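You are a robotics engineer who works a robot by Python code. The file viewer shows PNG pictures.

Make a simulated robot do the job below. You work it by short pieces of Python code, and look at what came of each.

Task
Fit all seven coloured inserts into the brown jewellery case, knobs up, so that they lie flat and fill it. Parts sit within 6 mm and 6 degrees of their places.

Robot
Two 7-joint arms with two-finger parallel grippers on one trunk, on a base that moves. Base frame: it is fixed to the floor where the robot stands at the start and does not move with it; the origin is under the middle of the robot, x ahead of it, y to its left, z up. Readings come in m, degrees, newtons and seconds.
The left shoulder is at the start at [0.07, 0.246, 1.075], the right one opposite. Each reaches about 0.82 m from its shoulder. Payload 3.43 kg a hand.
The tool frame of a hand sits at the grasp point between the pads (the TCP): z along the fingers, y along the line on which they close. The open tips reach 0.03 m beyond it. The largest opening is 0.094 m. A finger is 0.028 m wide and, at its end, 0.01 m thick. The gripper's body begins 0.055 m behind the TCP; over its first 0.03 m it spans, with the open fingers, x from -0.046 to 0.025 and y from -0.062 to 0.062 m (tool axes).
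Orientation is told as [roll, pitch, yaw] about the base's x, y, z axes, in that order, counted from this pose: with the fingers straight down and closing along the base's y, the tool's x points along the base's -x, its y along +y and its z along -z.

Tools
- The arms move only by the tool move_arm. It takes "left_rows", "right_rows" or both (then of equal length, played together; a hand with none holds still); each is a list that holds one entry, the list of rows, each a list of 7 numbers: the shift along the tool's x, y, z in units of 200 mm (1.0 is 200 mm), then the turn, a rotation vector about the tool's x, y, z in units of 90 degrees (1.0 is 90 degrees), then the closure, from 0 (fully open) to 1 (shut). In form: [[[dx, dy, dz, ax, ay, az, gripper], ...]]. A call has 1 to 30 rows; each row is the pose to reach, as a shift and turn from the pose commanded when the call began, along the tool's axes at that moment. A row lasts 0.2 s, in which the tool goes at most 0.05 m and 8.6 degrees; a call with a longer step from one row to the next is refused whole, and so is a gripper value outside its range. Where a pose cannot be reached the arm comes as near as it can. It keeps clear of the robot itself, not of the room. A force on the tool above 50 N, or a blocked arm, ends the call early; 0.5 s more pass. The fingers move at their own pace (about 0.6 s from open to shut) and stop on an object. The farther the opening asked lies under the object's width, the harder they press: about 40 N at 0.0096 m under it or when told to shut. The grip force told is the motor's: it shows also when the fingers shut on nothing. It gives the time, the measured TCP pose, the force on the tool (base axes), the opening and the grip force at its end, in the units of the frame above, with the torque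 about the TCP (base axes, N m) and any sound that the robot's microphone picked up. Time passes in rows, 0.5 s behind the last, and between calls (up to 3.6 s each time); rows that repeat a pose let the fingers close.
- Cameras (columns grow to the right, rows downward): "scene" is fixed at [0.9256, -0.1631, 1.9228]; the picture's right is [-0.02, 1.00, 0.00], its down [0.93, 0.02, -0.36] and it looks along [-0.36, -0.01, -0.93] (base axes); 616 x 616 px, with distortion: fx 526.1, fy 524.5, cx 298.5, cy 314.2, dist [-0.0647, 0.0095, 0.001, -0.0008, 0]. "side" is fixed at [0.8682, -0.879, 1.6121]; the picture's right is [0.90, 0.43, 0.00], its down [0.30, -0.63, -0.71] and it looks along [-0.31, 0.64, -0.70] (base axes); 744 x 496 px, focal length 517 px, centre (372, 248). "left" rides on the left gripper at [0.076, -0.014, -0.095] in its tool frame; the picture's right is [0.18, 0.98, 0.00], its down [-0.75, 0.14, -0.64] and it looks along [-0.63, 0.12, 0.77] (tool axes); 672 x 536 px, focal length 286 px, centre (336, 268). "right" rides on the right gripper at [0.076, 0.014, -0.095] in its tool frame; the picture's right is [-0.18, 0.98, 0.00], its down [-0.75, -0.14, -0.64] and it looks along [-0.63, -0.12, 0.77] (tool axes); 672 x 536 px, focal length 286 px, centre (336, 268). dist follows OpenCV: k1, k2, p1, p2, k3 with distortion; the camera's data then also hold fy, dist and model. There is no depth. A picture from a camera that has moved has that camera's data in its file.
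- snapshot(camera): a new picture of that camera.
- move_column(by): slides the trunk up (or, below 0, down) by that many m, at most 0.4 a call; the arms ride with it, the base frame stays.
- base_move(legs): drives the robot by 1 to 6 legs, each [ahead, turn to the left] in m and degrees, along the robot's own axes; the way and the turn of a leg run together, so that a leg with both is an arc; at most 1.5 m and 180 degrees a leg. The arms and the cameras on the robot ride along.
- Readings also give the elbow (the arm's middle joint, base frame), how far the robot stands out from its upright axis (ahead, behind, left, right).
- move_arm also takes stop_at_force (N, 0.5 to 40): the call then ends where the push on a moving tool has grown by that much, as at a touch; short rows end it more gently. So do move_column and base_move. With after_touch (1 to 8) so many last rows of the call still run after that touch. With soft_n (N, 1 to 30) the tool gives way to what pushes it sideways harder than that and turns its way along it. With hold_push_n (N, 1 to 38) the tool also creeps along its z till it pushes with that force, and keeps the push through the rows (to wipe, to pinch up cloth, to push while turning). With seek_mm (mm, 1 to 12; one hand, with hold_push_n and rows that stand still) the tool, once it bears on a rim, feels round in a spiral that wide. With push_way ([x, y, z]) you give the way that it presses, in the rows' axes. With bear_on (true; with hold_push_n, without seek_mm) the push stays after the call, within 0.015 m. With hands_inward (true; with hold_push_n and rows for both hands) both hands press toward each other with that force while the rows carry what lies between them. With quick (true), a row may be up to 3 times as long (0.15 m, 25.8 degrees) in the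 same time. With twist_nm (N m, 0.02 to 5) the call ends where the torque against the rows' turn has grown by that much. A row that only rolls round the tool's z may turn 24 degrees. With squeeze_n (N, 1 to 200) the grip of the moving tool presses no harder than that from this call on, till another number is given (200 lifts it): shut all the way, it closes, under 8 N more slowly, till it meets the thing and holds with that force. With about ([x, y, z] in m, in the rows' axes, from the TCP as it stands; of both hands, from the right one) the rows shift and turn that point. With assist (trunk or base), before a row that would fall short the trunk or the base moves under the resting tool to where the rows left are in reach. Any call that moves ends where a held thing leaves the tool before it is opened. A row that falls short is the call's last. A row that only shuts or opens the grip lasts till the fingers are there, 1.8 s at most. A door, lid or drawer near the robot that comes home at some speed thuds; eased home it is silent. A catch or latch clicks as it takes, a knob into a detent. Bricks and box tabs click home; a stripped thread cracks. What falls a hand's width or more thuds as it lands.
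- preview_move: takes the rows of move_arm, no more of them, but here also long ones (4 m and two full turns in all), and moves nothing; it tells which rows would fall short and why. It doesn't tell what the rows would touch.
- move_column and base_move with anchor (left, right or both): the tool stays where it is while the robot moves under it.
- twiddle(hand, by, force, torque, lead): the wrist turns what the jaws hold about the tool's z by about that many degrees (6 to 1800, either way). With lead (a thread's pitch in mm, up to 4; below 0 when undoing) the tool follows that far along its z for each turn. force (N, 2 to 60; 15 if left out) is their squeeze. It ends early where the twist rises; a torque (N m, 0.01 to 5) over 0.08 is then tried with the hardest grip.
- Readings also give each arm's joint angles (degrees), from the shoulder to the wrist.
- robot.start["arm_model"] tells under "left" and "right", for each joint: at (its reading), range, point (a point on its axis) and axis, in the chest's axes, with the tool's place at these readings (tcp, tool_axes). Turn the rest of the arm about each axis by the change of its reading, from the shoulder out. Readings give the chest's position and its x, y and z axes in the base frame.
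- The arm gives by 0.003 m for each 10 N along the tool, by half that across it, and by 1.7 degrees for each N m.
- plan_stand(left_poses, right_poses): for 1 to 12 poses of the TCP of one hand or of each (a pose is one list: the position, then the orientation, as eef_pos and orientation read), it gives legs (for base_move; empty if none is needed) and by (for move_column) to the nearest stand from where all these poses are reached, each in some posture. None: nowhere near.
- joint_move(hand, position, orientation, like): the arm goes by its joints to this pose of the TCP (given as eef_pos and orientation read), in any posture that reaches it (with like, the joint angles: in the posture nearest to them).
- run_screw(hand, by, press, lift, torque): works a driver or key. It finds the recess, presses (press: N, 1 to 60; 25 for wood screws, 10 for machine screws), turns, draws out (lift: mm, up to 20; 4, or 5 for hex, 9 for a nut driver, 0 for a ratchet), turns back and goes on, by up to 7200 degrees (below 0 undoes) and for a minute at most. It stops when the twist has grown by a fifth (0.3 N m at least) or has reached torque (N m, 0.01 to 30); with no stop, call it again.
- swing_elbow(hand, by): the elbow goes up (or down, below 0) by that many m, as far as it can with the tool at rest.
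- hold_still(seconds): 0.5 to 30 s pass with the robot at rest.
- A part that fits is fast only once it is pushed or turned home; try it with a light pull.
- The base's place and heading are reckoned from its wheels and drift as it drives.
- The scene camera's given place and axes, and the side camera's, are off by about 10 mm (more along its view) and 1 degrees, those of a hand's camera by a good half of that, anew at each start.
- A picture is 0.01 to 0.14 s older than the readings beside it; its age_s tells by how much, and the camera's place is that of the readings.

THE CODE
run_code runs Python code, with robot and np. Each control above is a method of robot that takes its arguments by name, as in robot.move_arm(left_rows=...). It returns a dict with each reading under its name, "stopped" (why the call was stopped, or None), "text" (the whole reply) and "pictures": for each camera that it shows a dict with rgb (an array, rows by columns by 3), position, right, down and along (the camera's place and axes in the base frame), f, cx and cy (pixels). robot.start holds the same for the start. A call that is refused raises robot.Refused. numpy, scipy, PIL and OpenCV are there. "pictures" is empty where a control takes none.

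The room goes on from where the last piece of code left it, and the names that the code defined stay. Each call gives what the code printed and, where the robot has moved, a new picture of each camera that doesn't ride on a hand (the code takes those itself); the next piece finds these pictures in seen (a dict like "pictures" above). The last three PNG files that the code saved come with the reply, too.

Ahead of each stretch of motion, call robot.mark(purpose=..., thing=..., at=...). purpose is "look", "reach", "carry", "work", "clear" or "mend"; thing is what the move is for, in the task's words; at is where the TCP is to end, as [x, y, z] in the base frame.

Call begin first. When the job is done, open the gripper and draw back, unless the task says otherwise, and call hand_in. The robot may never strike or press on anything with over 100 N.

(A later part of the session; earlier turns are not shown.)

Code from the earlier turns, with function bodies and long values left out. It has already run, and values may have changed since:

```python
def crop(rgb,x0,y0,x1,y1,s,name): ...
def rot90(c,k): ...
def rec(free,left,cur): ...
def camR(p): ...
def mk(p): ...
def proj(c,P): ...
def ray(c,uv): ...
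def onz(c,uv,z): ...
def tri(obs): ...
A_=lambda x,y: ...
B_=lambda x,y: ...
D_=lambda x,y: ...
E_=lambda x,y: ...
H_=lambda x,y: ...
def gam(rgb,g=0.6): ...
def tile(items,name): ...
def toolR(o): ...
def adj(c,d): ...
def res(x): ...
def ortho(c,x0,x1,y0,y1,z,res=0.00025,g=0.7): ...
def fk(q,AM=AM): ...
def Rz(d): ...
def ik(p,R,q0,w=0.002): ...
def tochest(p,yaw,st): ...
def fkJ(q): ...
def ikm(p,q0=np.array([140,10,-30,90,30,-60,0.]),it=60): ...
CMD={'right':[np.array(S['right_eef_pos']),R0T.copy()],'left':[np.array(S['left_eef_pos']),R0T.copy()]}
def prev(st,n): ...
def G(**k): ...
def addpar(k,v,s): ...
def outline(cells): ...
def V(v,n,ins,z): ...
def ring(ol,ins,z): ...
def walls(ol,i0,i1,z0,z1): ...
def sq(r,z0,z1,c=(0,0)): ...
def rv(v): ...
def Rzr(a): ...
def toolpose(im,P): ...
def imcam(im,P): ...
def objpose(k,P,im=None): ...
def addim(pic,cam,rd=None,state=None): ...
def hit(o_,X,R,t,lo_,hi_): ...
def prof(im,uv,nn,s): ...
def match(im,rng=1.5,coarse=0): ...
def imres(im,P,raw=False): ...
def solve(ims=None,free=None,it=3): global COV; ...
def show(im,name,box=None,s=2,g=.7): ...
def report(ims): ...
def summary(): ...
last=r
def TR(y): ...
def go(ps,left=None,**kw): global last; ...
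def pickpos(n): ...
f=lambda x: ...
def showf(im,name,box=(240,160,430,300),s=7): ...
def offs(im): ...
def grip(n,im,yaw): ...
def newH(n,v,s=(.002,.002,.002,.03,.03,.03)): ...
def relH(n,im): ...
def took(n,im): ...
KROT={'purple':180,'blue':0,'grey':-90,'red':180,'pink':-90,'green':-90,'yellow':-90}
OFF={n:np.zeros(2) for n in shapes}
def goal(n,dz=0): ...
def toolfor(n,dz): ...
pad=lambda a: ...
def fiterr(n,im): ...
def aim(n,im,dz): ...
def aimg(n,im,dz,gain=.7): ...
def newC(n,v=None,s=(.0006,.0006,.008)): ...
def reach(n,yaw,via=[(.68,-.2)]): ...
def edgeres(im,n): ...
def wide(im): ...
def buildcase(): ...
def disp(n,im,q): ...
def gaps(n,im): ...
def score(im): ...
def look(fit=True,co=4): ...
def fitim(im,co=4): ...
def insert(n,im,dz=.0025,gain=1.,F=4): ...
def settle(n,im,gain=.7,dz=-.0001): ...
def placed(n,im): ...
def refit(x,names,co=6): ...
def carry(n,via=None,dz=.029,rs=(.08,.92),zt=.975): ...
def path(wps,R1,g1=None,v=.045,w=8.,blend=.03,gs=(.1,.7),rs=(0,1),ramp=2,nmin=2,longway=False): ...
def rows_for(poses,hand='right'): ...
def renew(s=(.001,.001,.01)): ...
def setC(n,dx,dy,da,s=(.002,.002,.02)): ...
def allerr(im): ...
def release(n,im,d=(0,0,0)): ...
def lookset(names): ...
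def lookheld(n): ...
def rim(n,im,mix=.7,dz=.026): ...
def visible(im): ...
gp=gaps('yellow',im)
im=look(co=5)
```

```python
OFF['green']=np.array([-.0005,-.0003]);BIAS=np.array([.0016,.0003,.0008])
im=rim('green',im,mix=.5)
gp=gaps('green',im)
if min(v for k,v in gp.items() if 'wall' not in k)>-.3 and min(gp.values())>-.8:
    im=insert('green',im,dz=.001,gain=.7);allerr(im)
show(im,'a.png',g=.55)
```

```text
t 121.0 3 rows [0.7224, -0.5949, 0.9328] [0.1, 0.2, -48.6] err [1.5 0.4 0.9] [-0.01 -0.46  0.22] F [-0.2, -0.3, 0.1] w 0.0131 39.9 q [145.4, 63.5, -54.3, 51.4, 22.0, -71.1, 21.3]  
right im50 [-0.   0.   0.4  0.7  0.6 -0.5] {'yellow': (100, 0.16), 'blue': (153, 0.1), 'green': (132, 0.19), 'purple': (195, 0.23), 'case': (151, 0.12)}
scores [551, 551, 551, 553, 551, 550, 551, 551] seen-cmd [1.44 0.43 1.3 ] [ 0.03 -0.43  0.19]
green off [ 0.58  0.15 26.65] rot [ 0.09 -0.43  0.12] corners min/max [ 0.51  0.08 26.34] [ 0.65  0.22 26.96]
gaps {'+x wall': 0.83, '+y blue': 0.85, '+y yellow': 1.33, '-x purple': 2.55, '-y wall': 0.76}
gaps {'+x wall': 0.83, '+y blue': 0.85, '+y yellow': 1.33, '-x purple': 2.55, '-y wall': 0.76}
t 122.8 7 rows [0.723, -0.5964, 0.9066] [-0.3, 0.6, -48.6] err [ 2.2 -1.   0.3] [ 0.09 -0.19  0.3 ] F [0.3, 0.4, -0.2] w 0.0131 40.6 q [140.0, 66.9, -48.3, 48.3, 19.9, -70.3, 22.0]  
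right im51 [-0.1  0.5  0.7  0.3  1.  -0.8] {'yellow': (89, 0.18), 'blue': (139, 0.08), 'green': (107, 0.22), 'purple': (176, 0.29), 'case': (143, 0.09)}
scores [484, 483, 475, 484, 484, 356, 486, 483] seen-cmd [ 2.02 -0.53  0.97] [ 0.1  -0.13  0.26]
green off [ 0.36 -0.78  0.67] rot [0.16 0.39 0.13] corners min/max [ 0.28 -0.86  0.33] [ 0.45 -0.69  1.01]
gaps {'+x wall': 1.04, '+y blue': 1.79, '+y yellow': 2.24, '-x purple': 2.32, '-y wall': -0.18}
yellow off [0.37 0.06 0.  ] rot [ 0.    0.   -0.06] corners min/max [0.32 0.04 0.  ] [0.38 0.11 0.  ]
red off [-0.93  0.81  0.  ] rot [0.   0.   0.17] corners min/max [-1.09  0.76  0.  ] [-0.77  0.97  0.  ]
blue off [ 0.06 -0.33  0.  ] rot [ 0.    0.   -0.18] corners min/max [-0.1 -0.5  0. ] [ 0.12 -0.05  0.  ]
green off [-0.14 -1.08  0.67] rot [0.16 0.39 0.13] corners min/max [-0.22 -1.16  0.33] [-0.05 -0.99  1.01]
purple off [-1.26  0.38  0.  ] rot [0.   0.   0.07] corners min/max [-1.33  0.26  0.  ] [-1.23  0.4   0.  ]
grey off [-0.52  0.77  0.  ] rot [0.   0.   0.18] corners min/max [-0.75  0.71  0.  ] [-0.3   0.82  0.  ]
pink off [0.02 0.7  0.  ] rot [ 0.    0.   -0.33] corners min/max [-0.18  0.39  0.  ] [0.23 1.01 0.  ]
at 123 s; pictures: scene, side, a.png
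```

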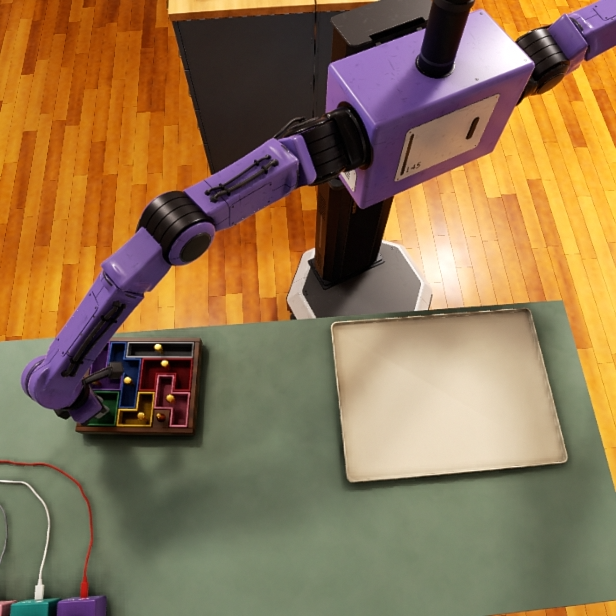

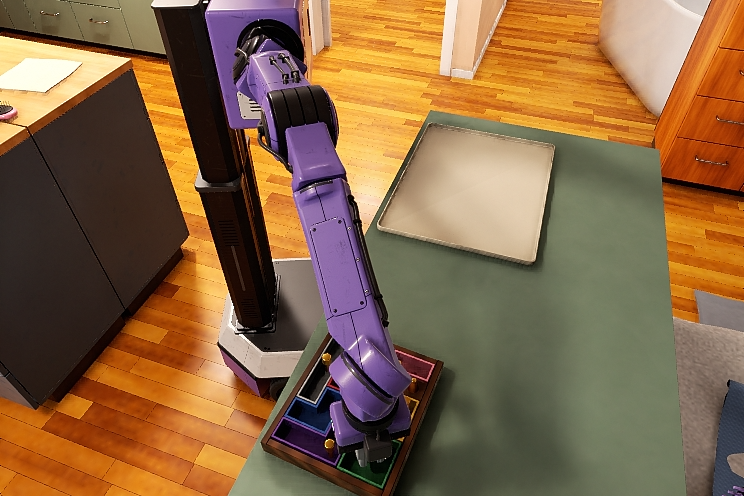

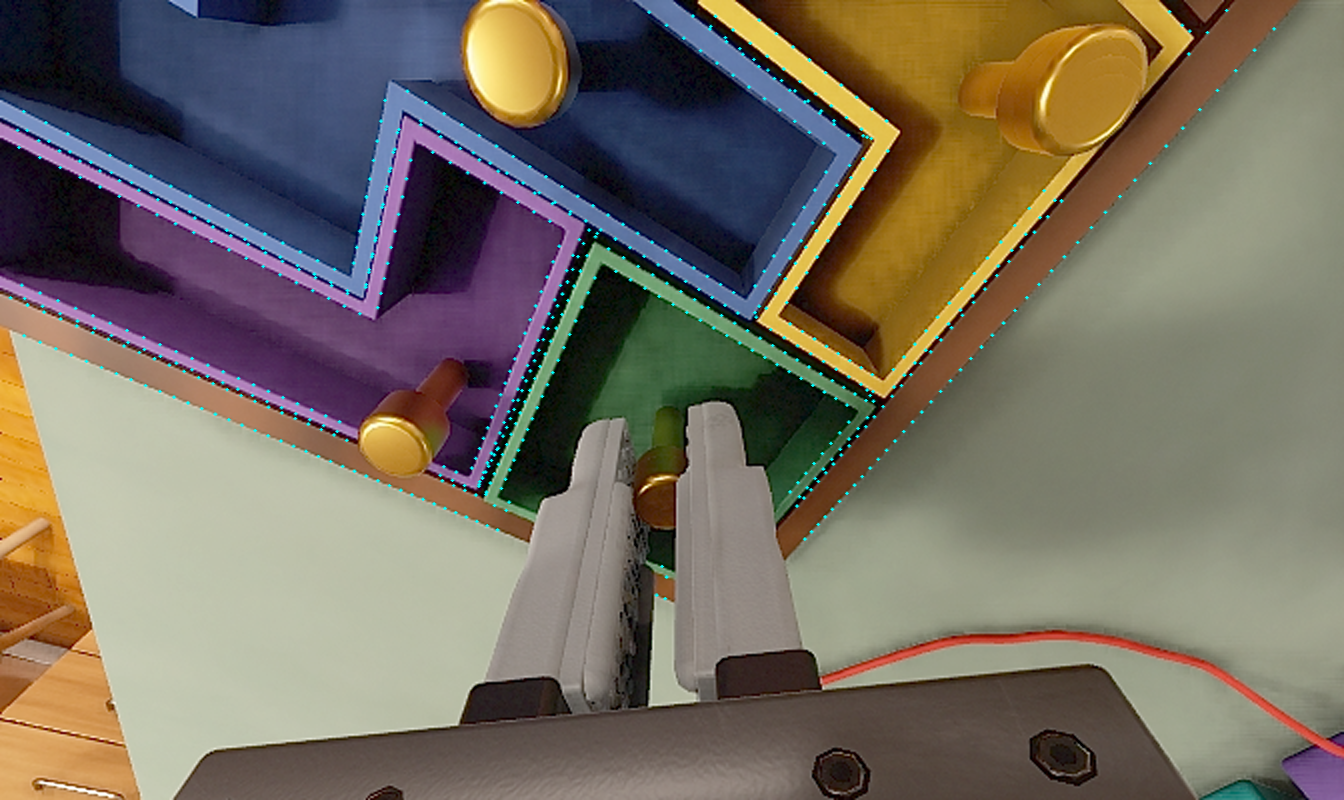

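```python
release('green',im,np.array([0,.0006,-.0006]))
OFF['green']=np.zeros(2)
p0,R=CMD['right'];end=np.array([.62,-.40,1.06])
robot.mark(purpose='clear',thing='the jewellery case',at=[float(v) for v in end])
go(path([np.r_[p0[:2],.99],end],R,0.,v=.04,blend=.035,gs=(.25,.9)))
im=look(fit=False);fitim(im,4);allerr(im)
crop(im['c']['rgb'],0,0,672,400,2,'a.png')
tile([(robot.snapshot(camera='side')['pictures']['side']['rgb'],250,310,460,496,4,.8),(robot.snapshot(camera='scene')['pictures']['scene']['rgb'],65,325,215,450,5,.7)],'b.png')
```

```text
t 124.8 8 rows [0.7232, -0.5954, 0.9066] [-0.2, 0.5, -48.7] err [ 2.4 -0.6  0.9] [ 0.08 -0.33  0.2 ] F [-0.1, 0.3, 0.8] w 0.0249 0.2 q [140.0, 66.8, -48.5, 48.9, 19.9, -69.6, 21.8]  
t 127.3 10 rows [0.6198, -0.3994, 1.0604] [-0.6, 0.5, -48.7] err [-0.2  0.6  0.4] [-0.19 -0.03  0.21] F [0.0, 0.7, -0.1] w 0.0918 0.1 q [154.8, 7.8, -70.6, 115.5, 43.1, -61.1, 7.5]  
right im52 [ 0.1 -0.5  0.1 -0.1 -1.4  1. ] {'yellow': (135, 0.06), 'red': (250, 0.11), 'blue': (198, 0.12), 'green': (162, 0.09), 'purple': (114, 0.09), 'grey': (193, 0.09), 'pink': (178, 0.09), 'case': (462, 0.24)}
scores [1325, 1328, 1325, 1330, 1343, 1328, 1328, 1328] seen-cmd [-0.06  0.08  0.45] [-0.19 -0.11  0.27]
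yellow off [ 0.4  -0.09  0.  ] rot [0.   0.   0.13] corners min/max [ 0.36 -0.21  0.  ] [ 0.52 -0.05  0.  ]
red off [-0.69  0.45  0.  ] rot [0.   0.   0.24] corners min/max [-0.91  0.37  0.  ] [-0.47  0.67  0.  ]
blue off [ 0.29 -0.8   0.  ] rot [ 0.    0.   -0.03] corners min/max [ 0.26 -0.83  0.  ] [ 0.3  -0.75  0.  ]
green off [ 0.02 -0.29  0.  ] rot [0.   0.   0.07] corners min/max [-0.03 -0.33  0.  ] [ 0.06 -0.24  0.  ]
purple off [-0.99 -0.03  0.  ] rot [0.   0.   0.05] corners min/max [-1.04 -0.11  0.  ] [-0.98 -0.02  0.  ]
grey off [-0.5   0.28  0.  ] rot [0.   0.   0.23] corners min/max [-0.79  0.21  0.  ] [-0.2   0.35  0.  ]
pink off [0.1  0.45 0.  ] rot [ 0.    0.   -0.18] corners min/max [-0.01  0.28  0.  ] [0.21 0.62 0.  ]
at 127 s; pictures: scene, side, a.png, b.png
```

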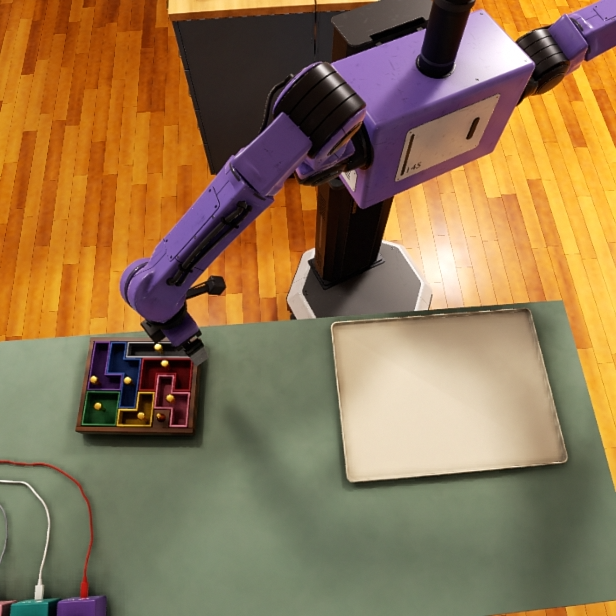

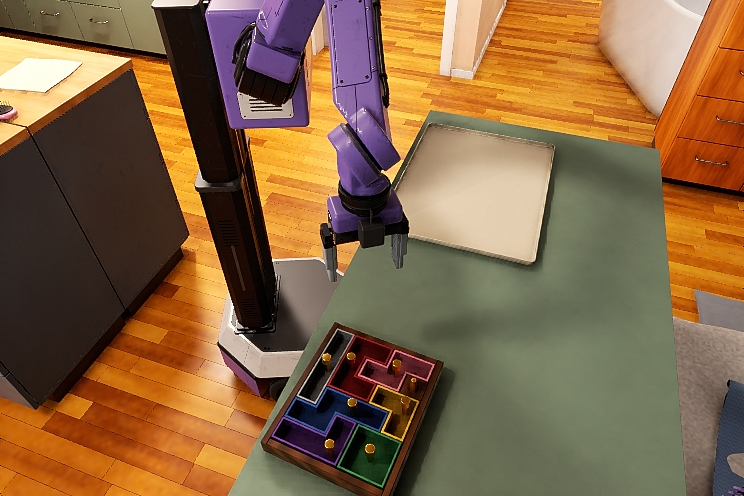

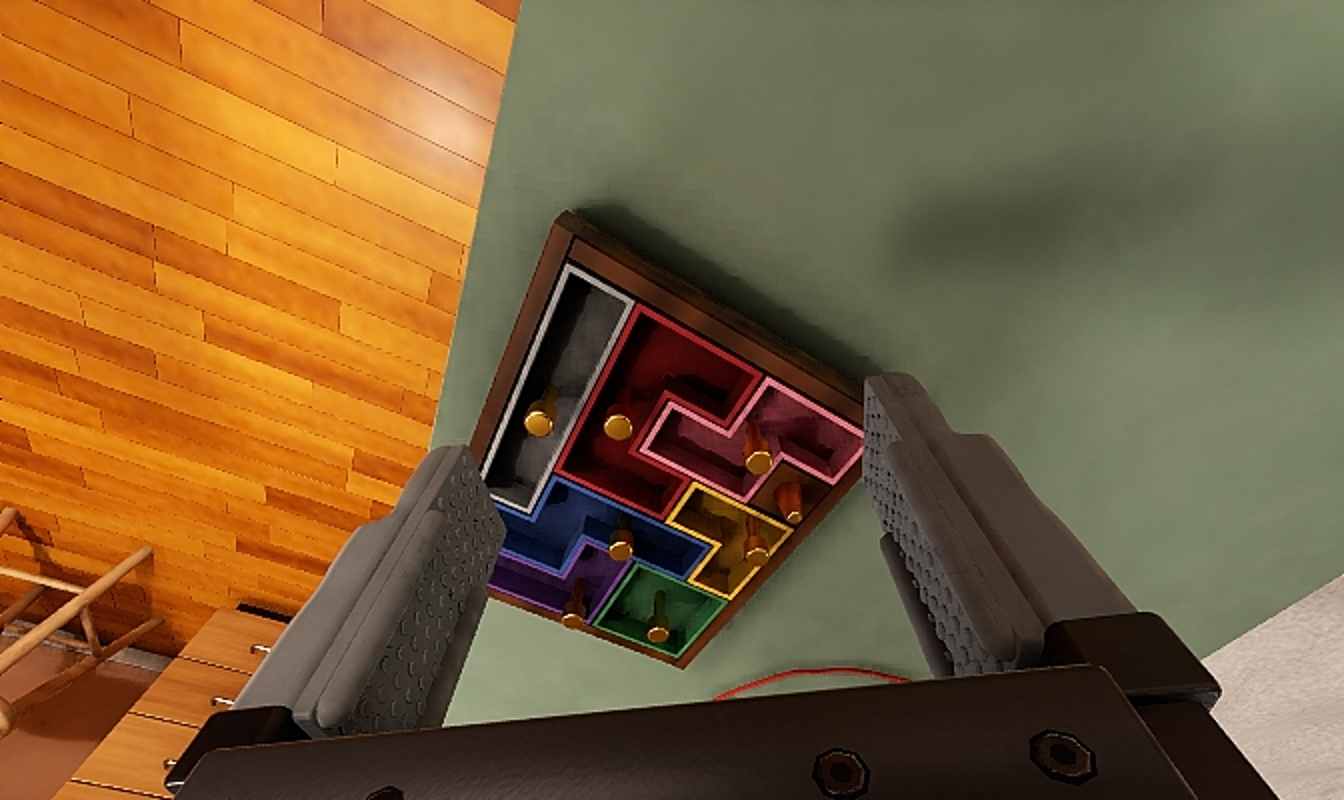

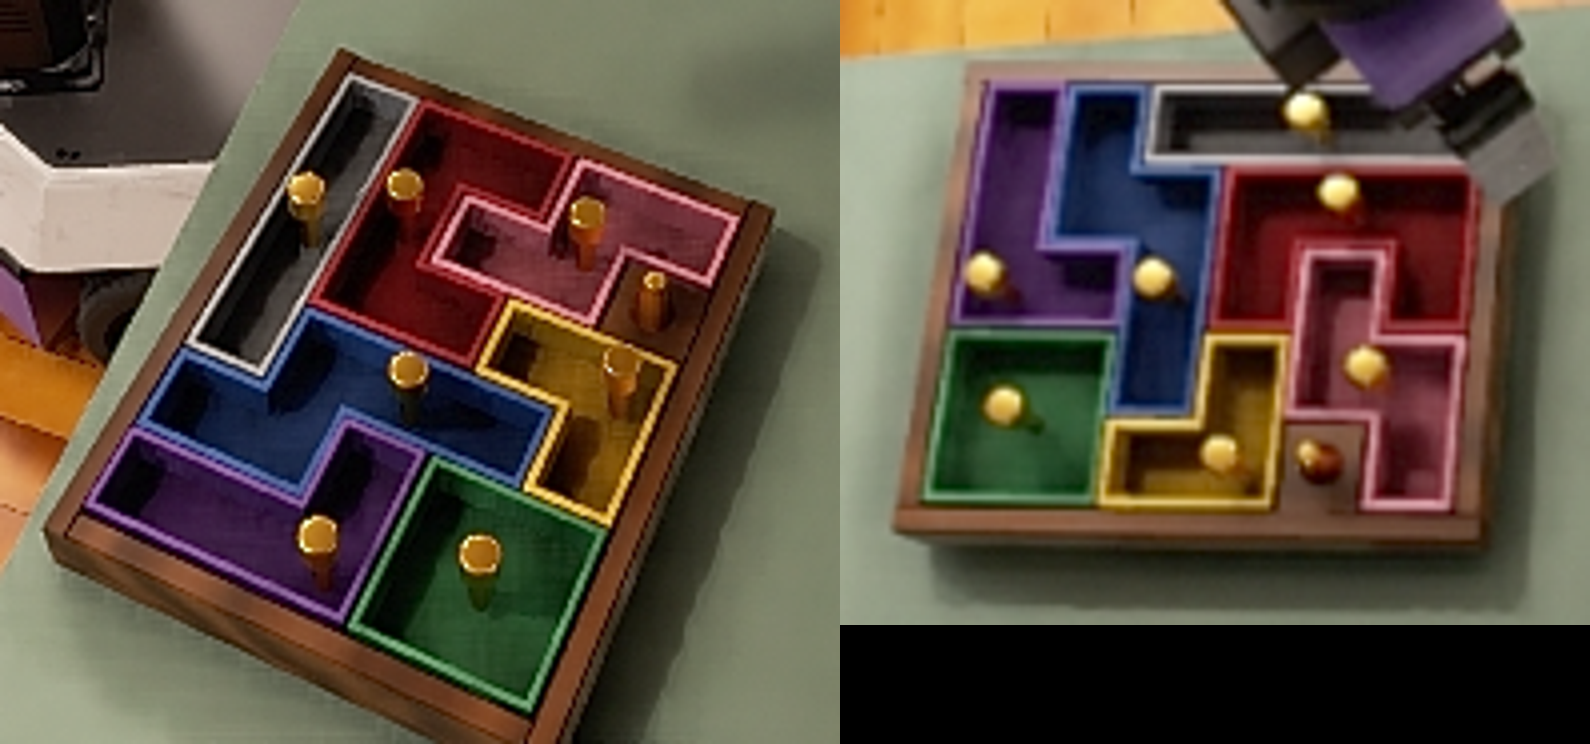

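Request:
hand_in()

```text
Handed in.
```

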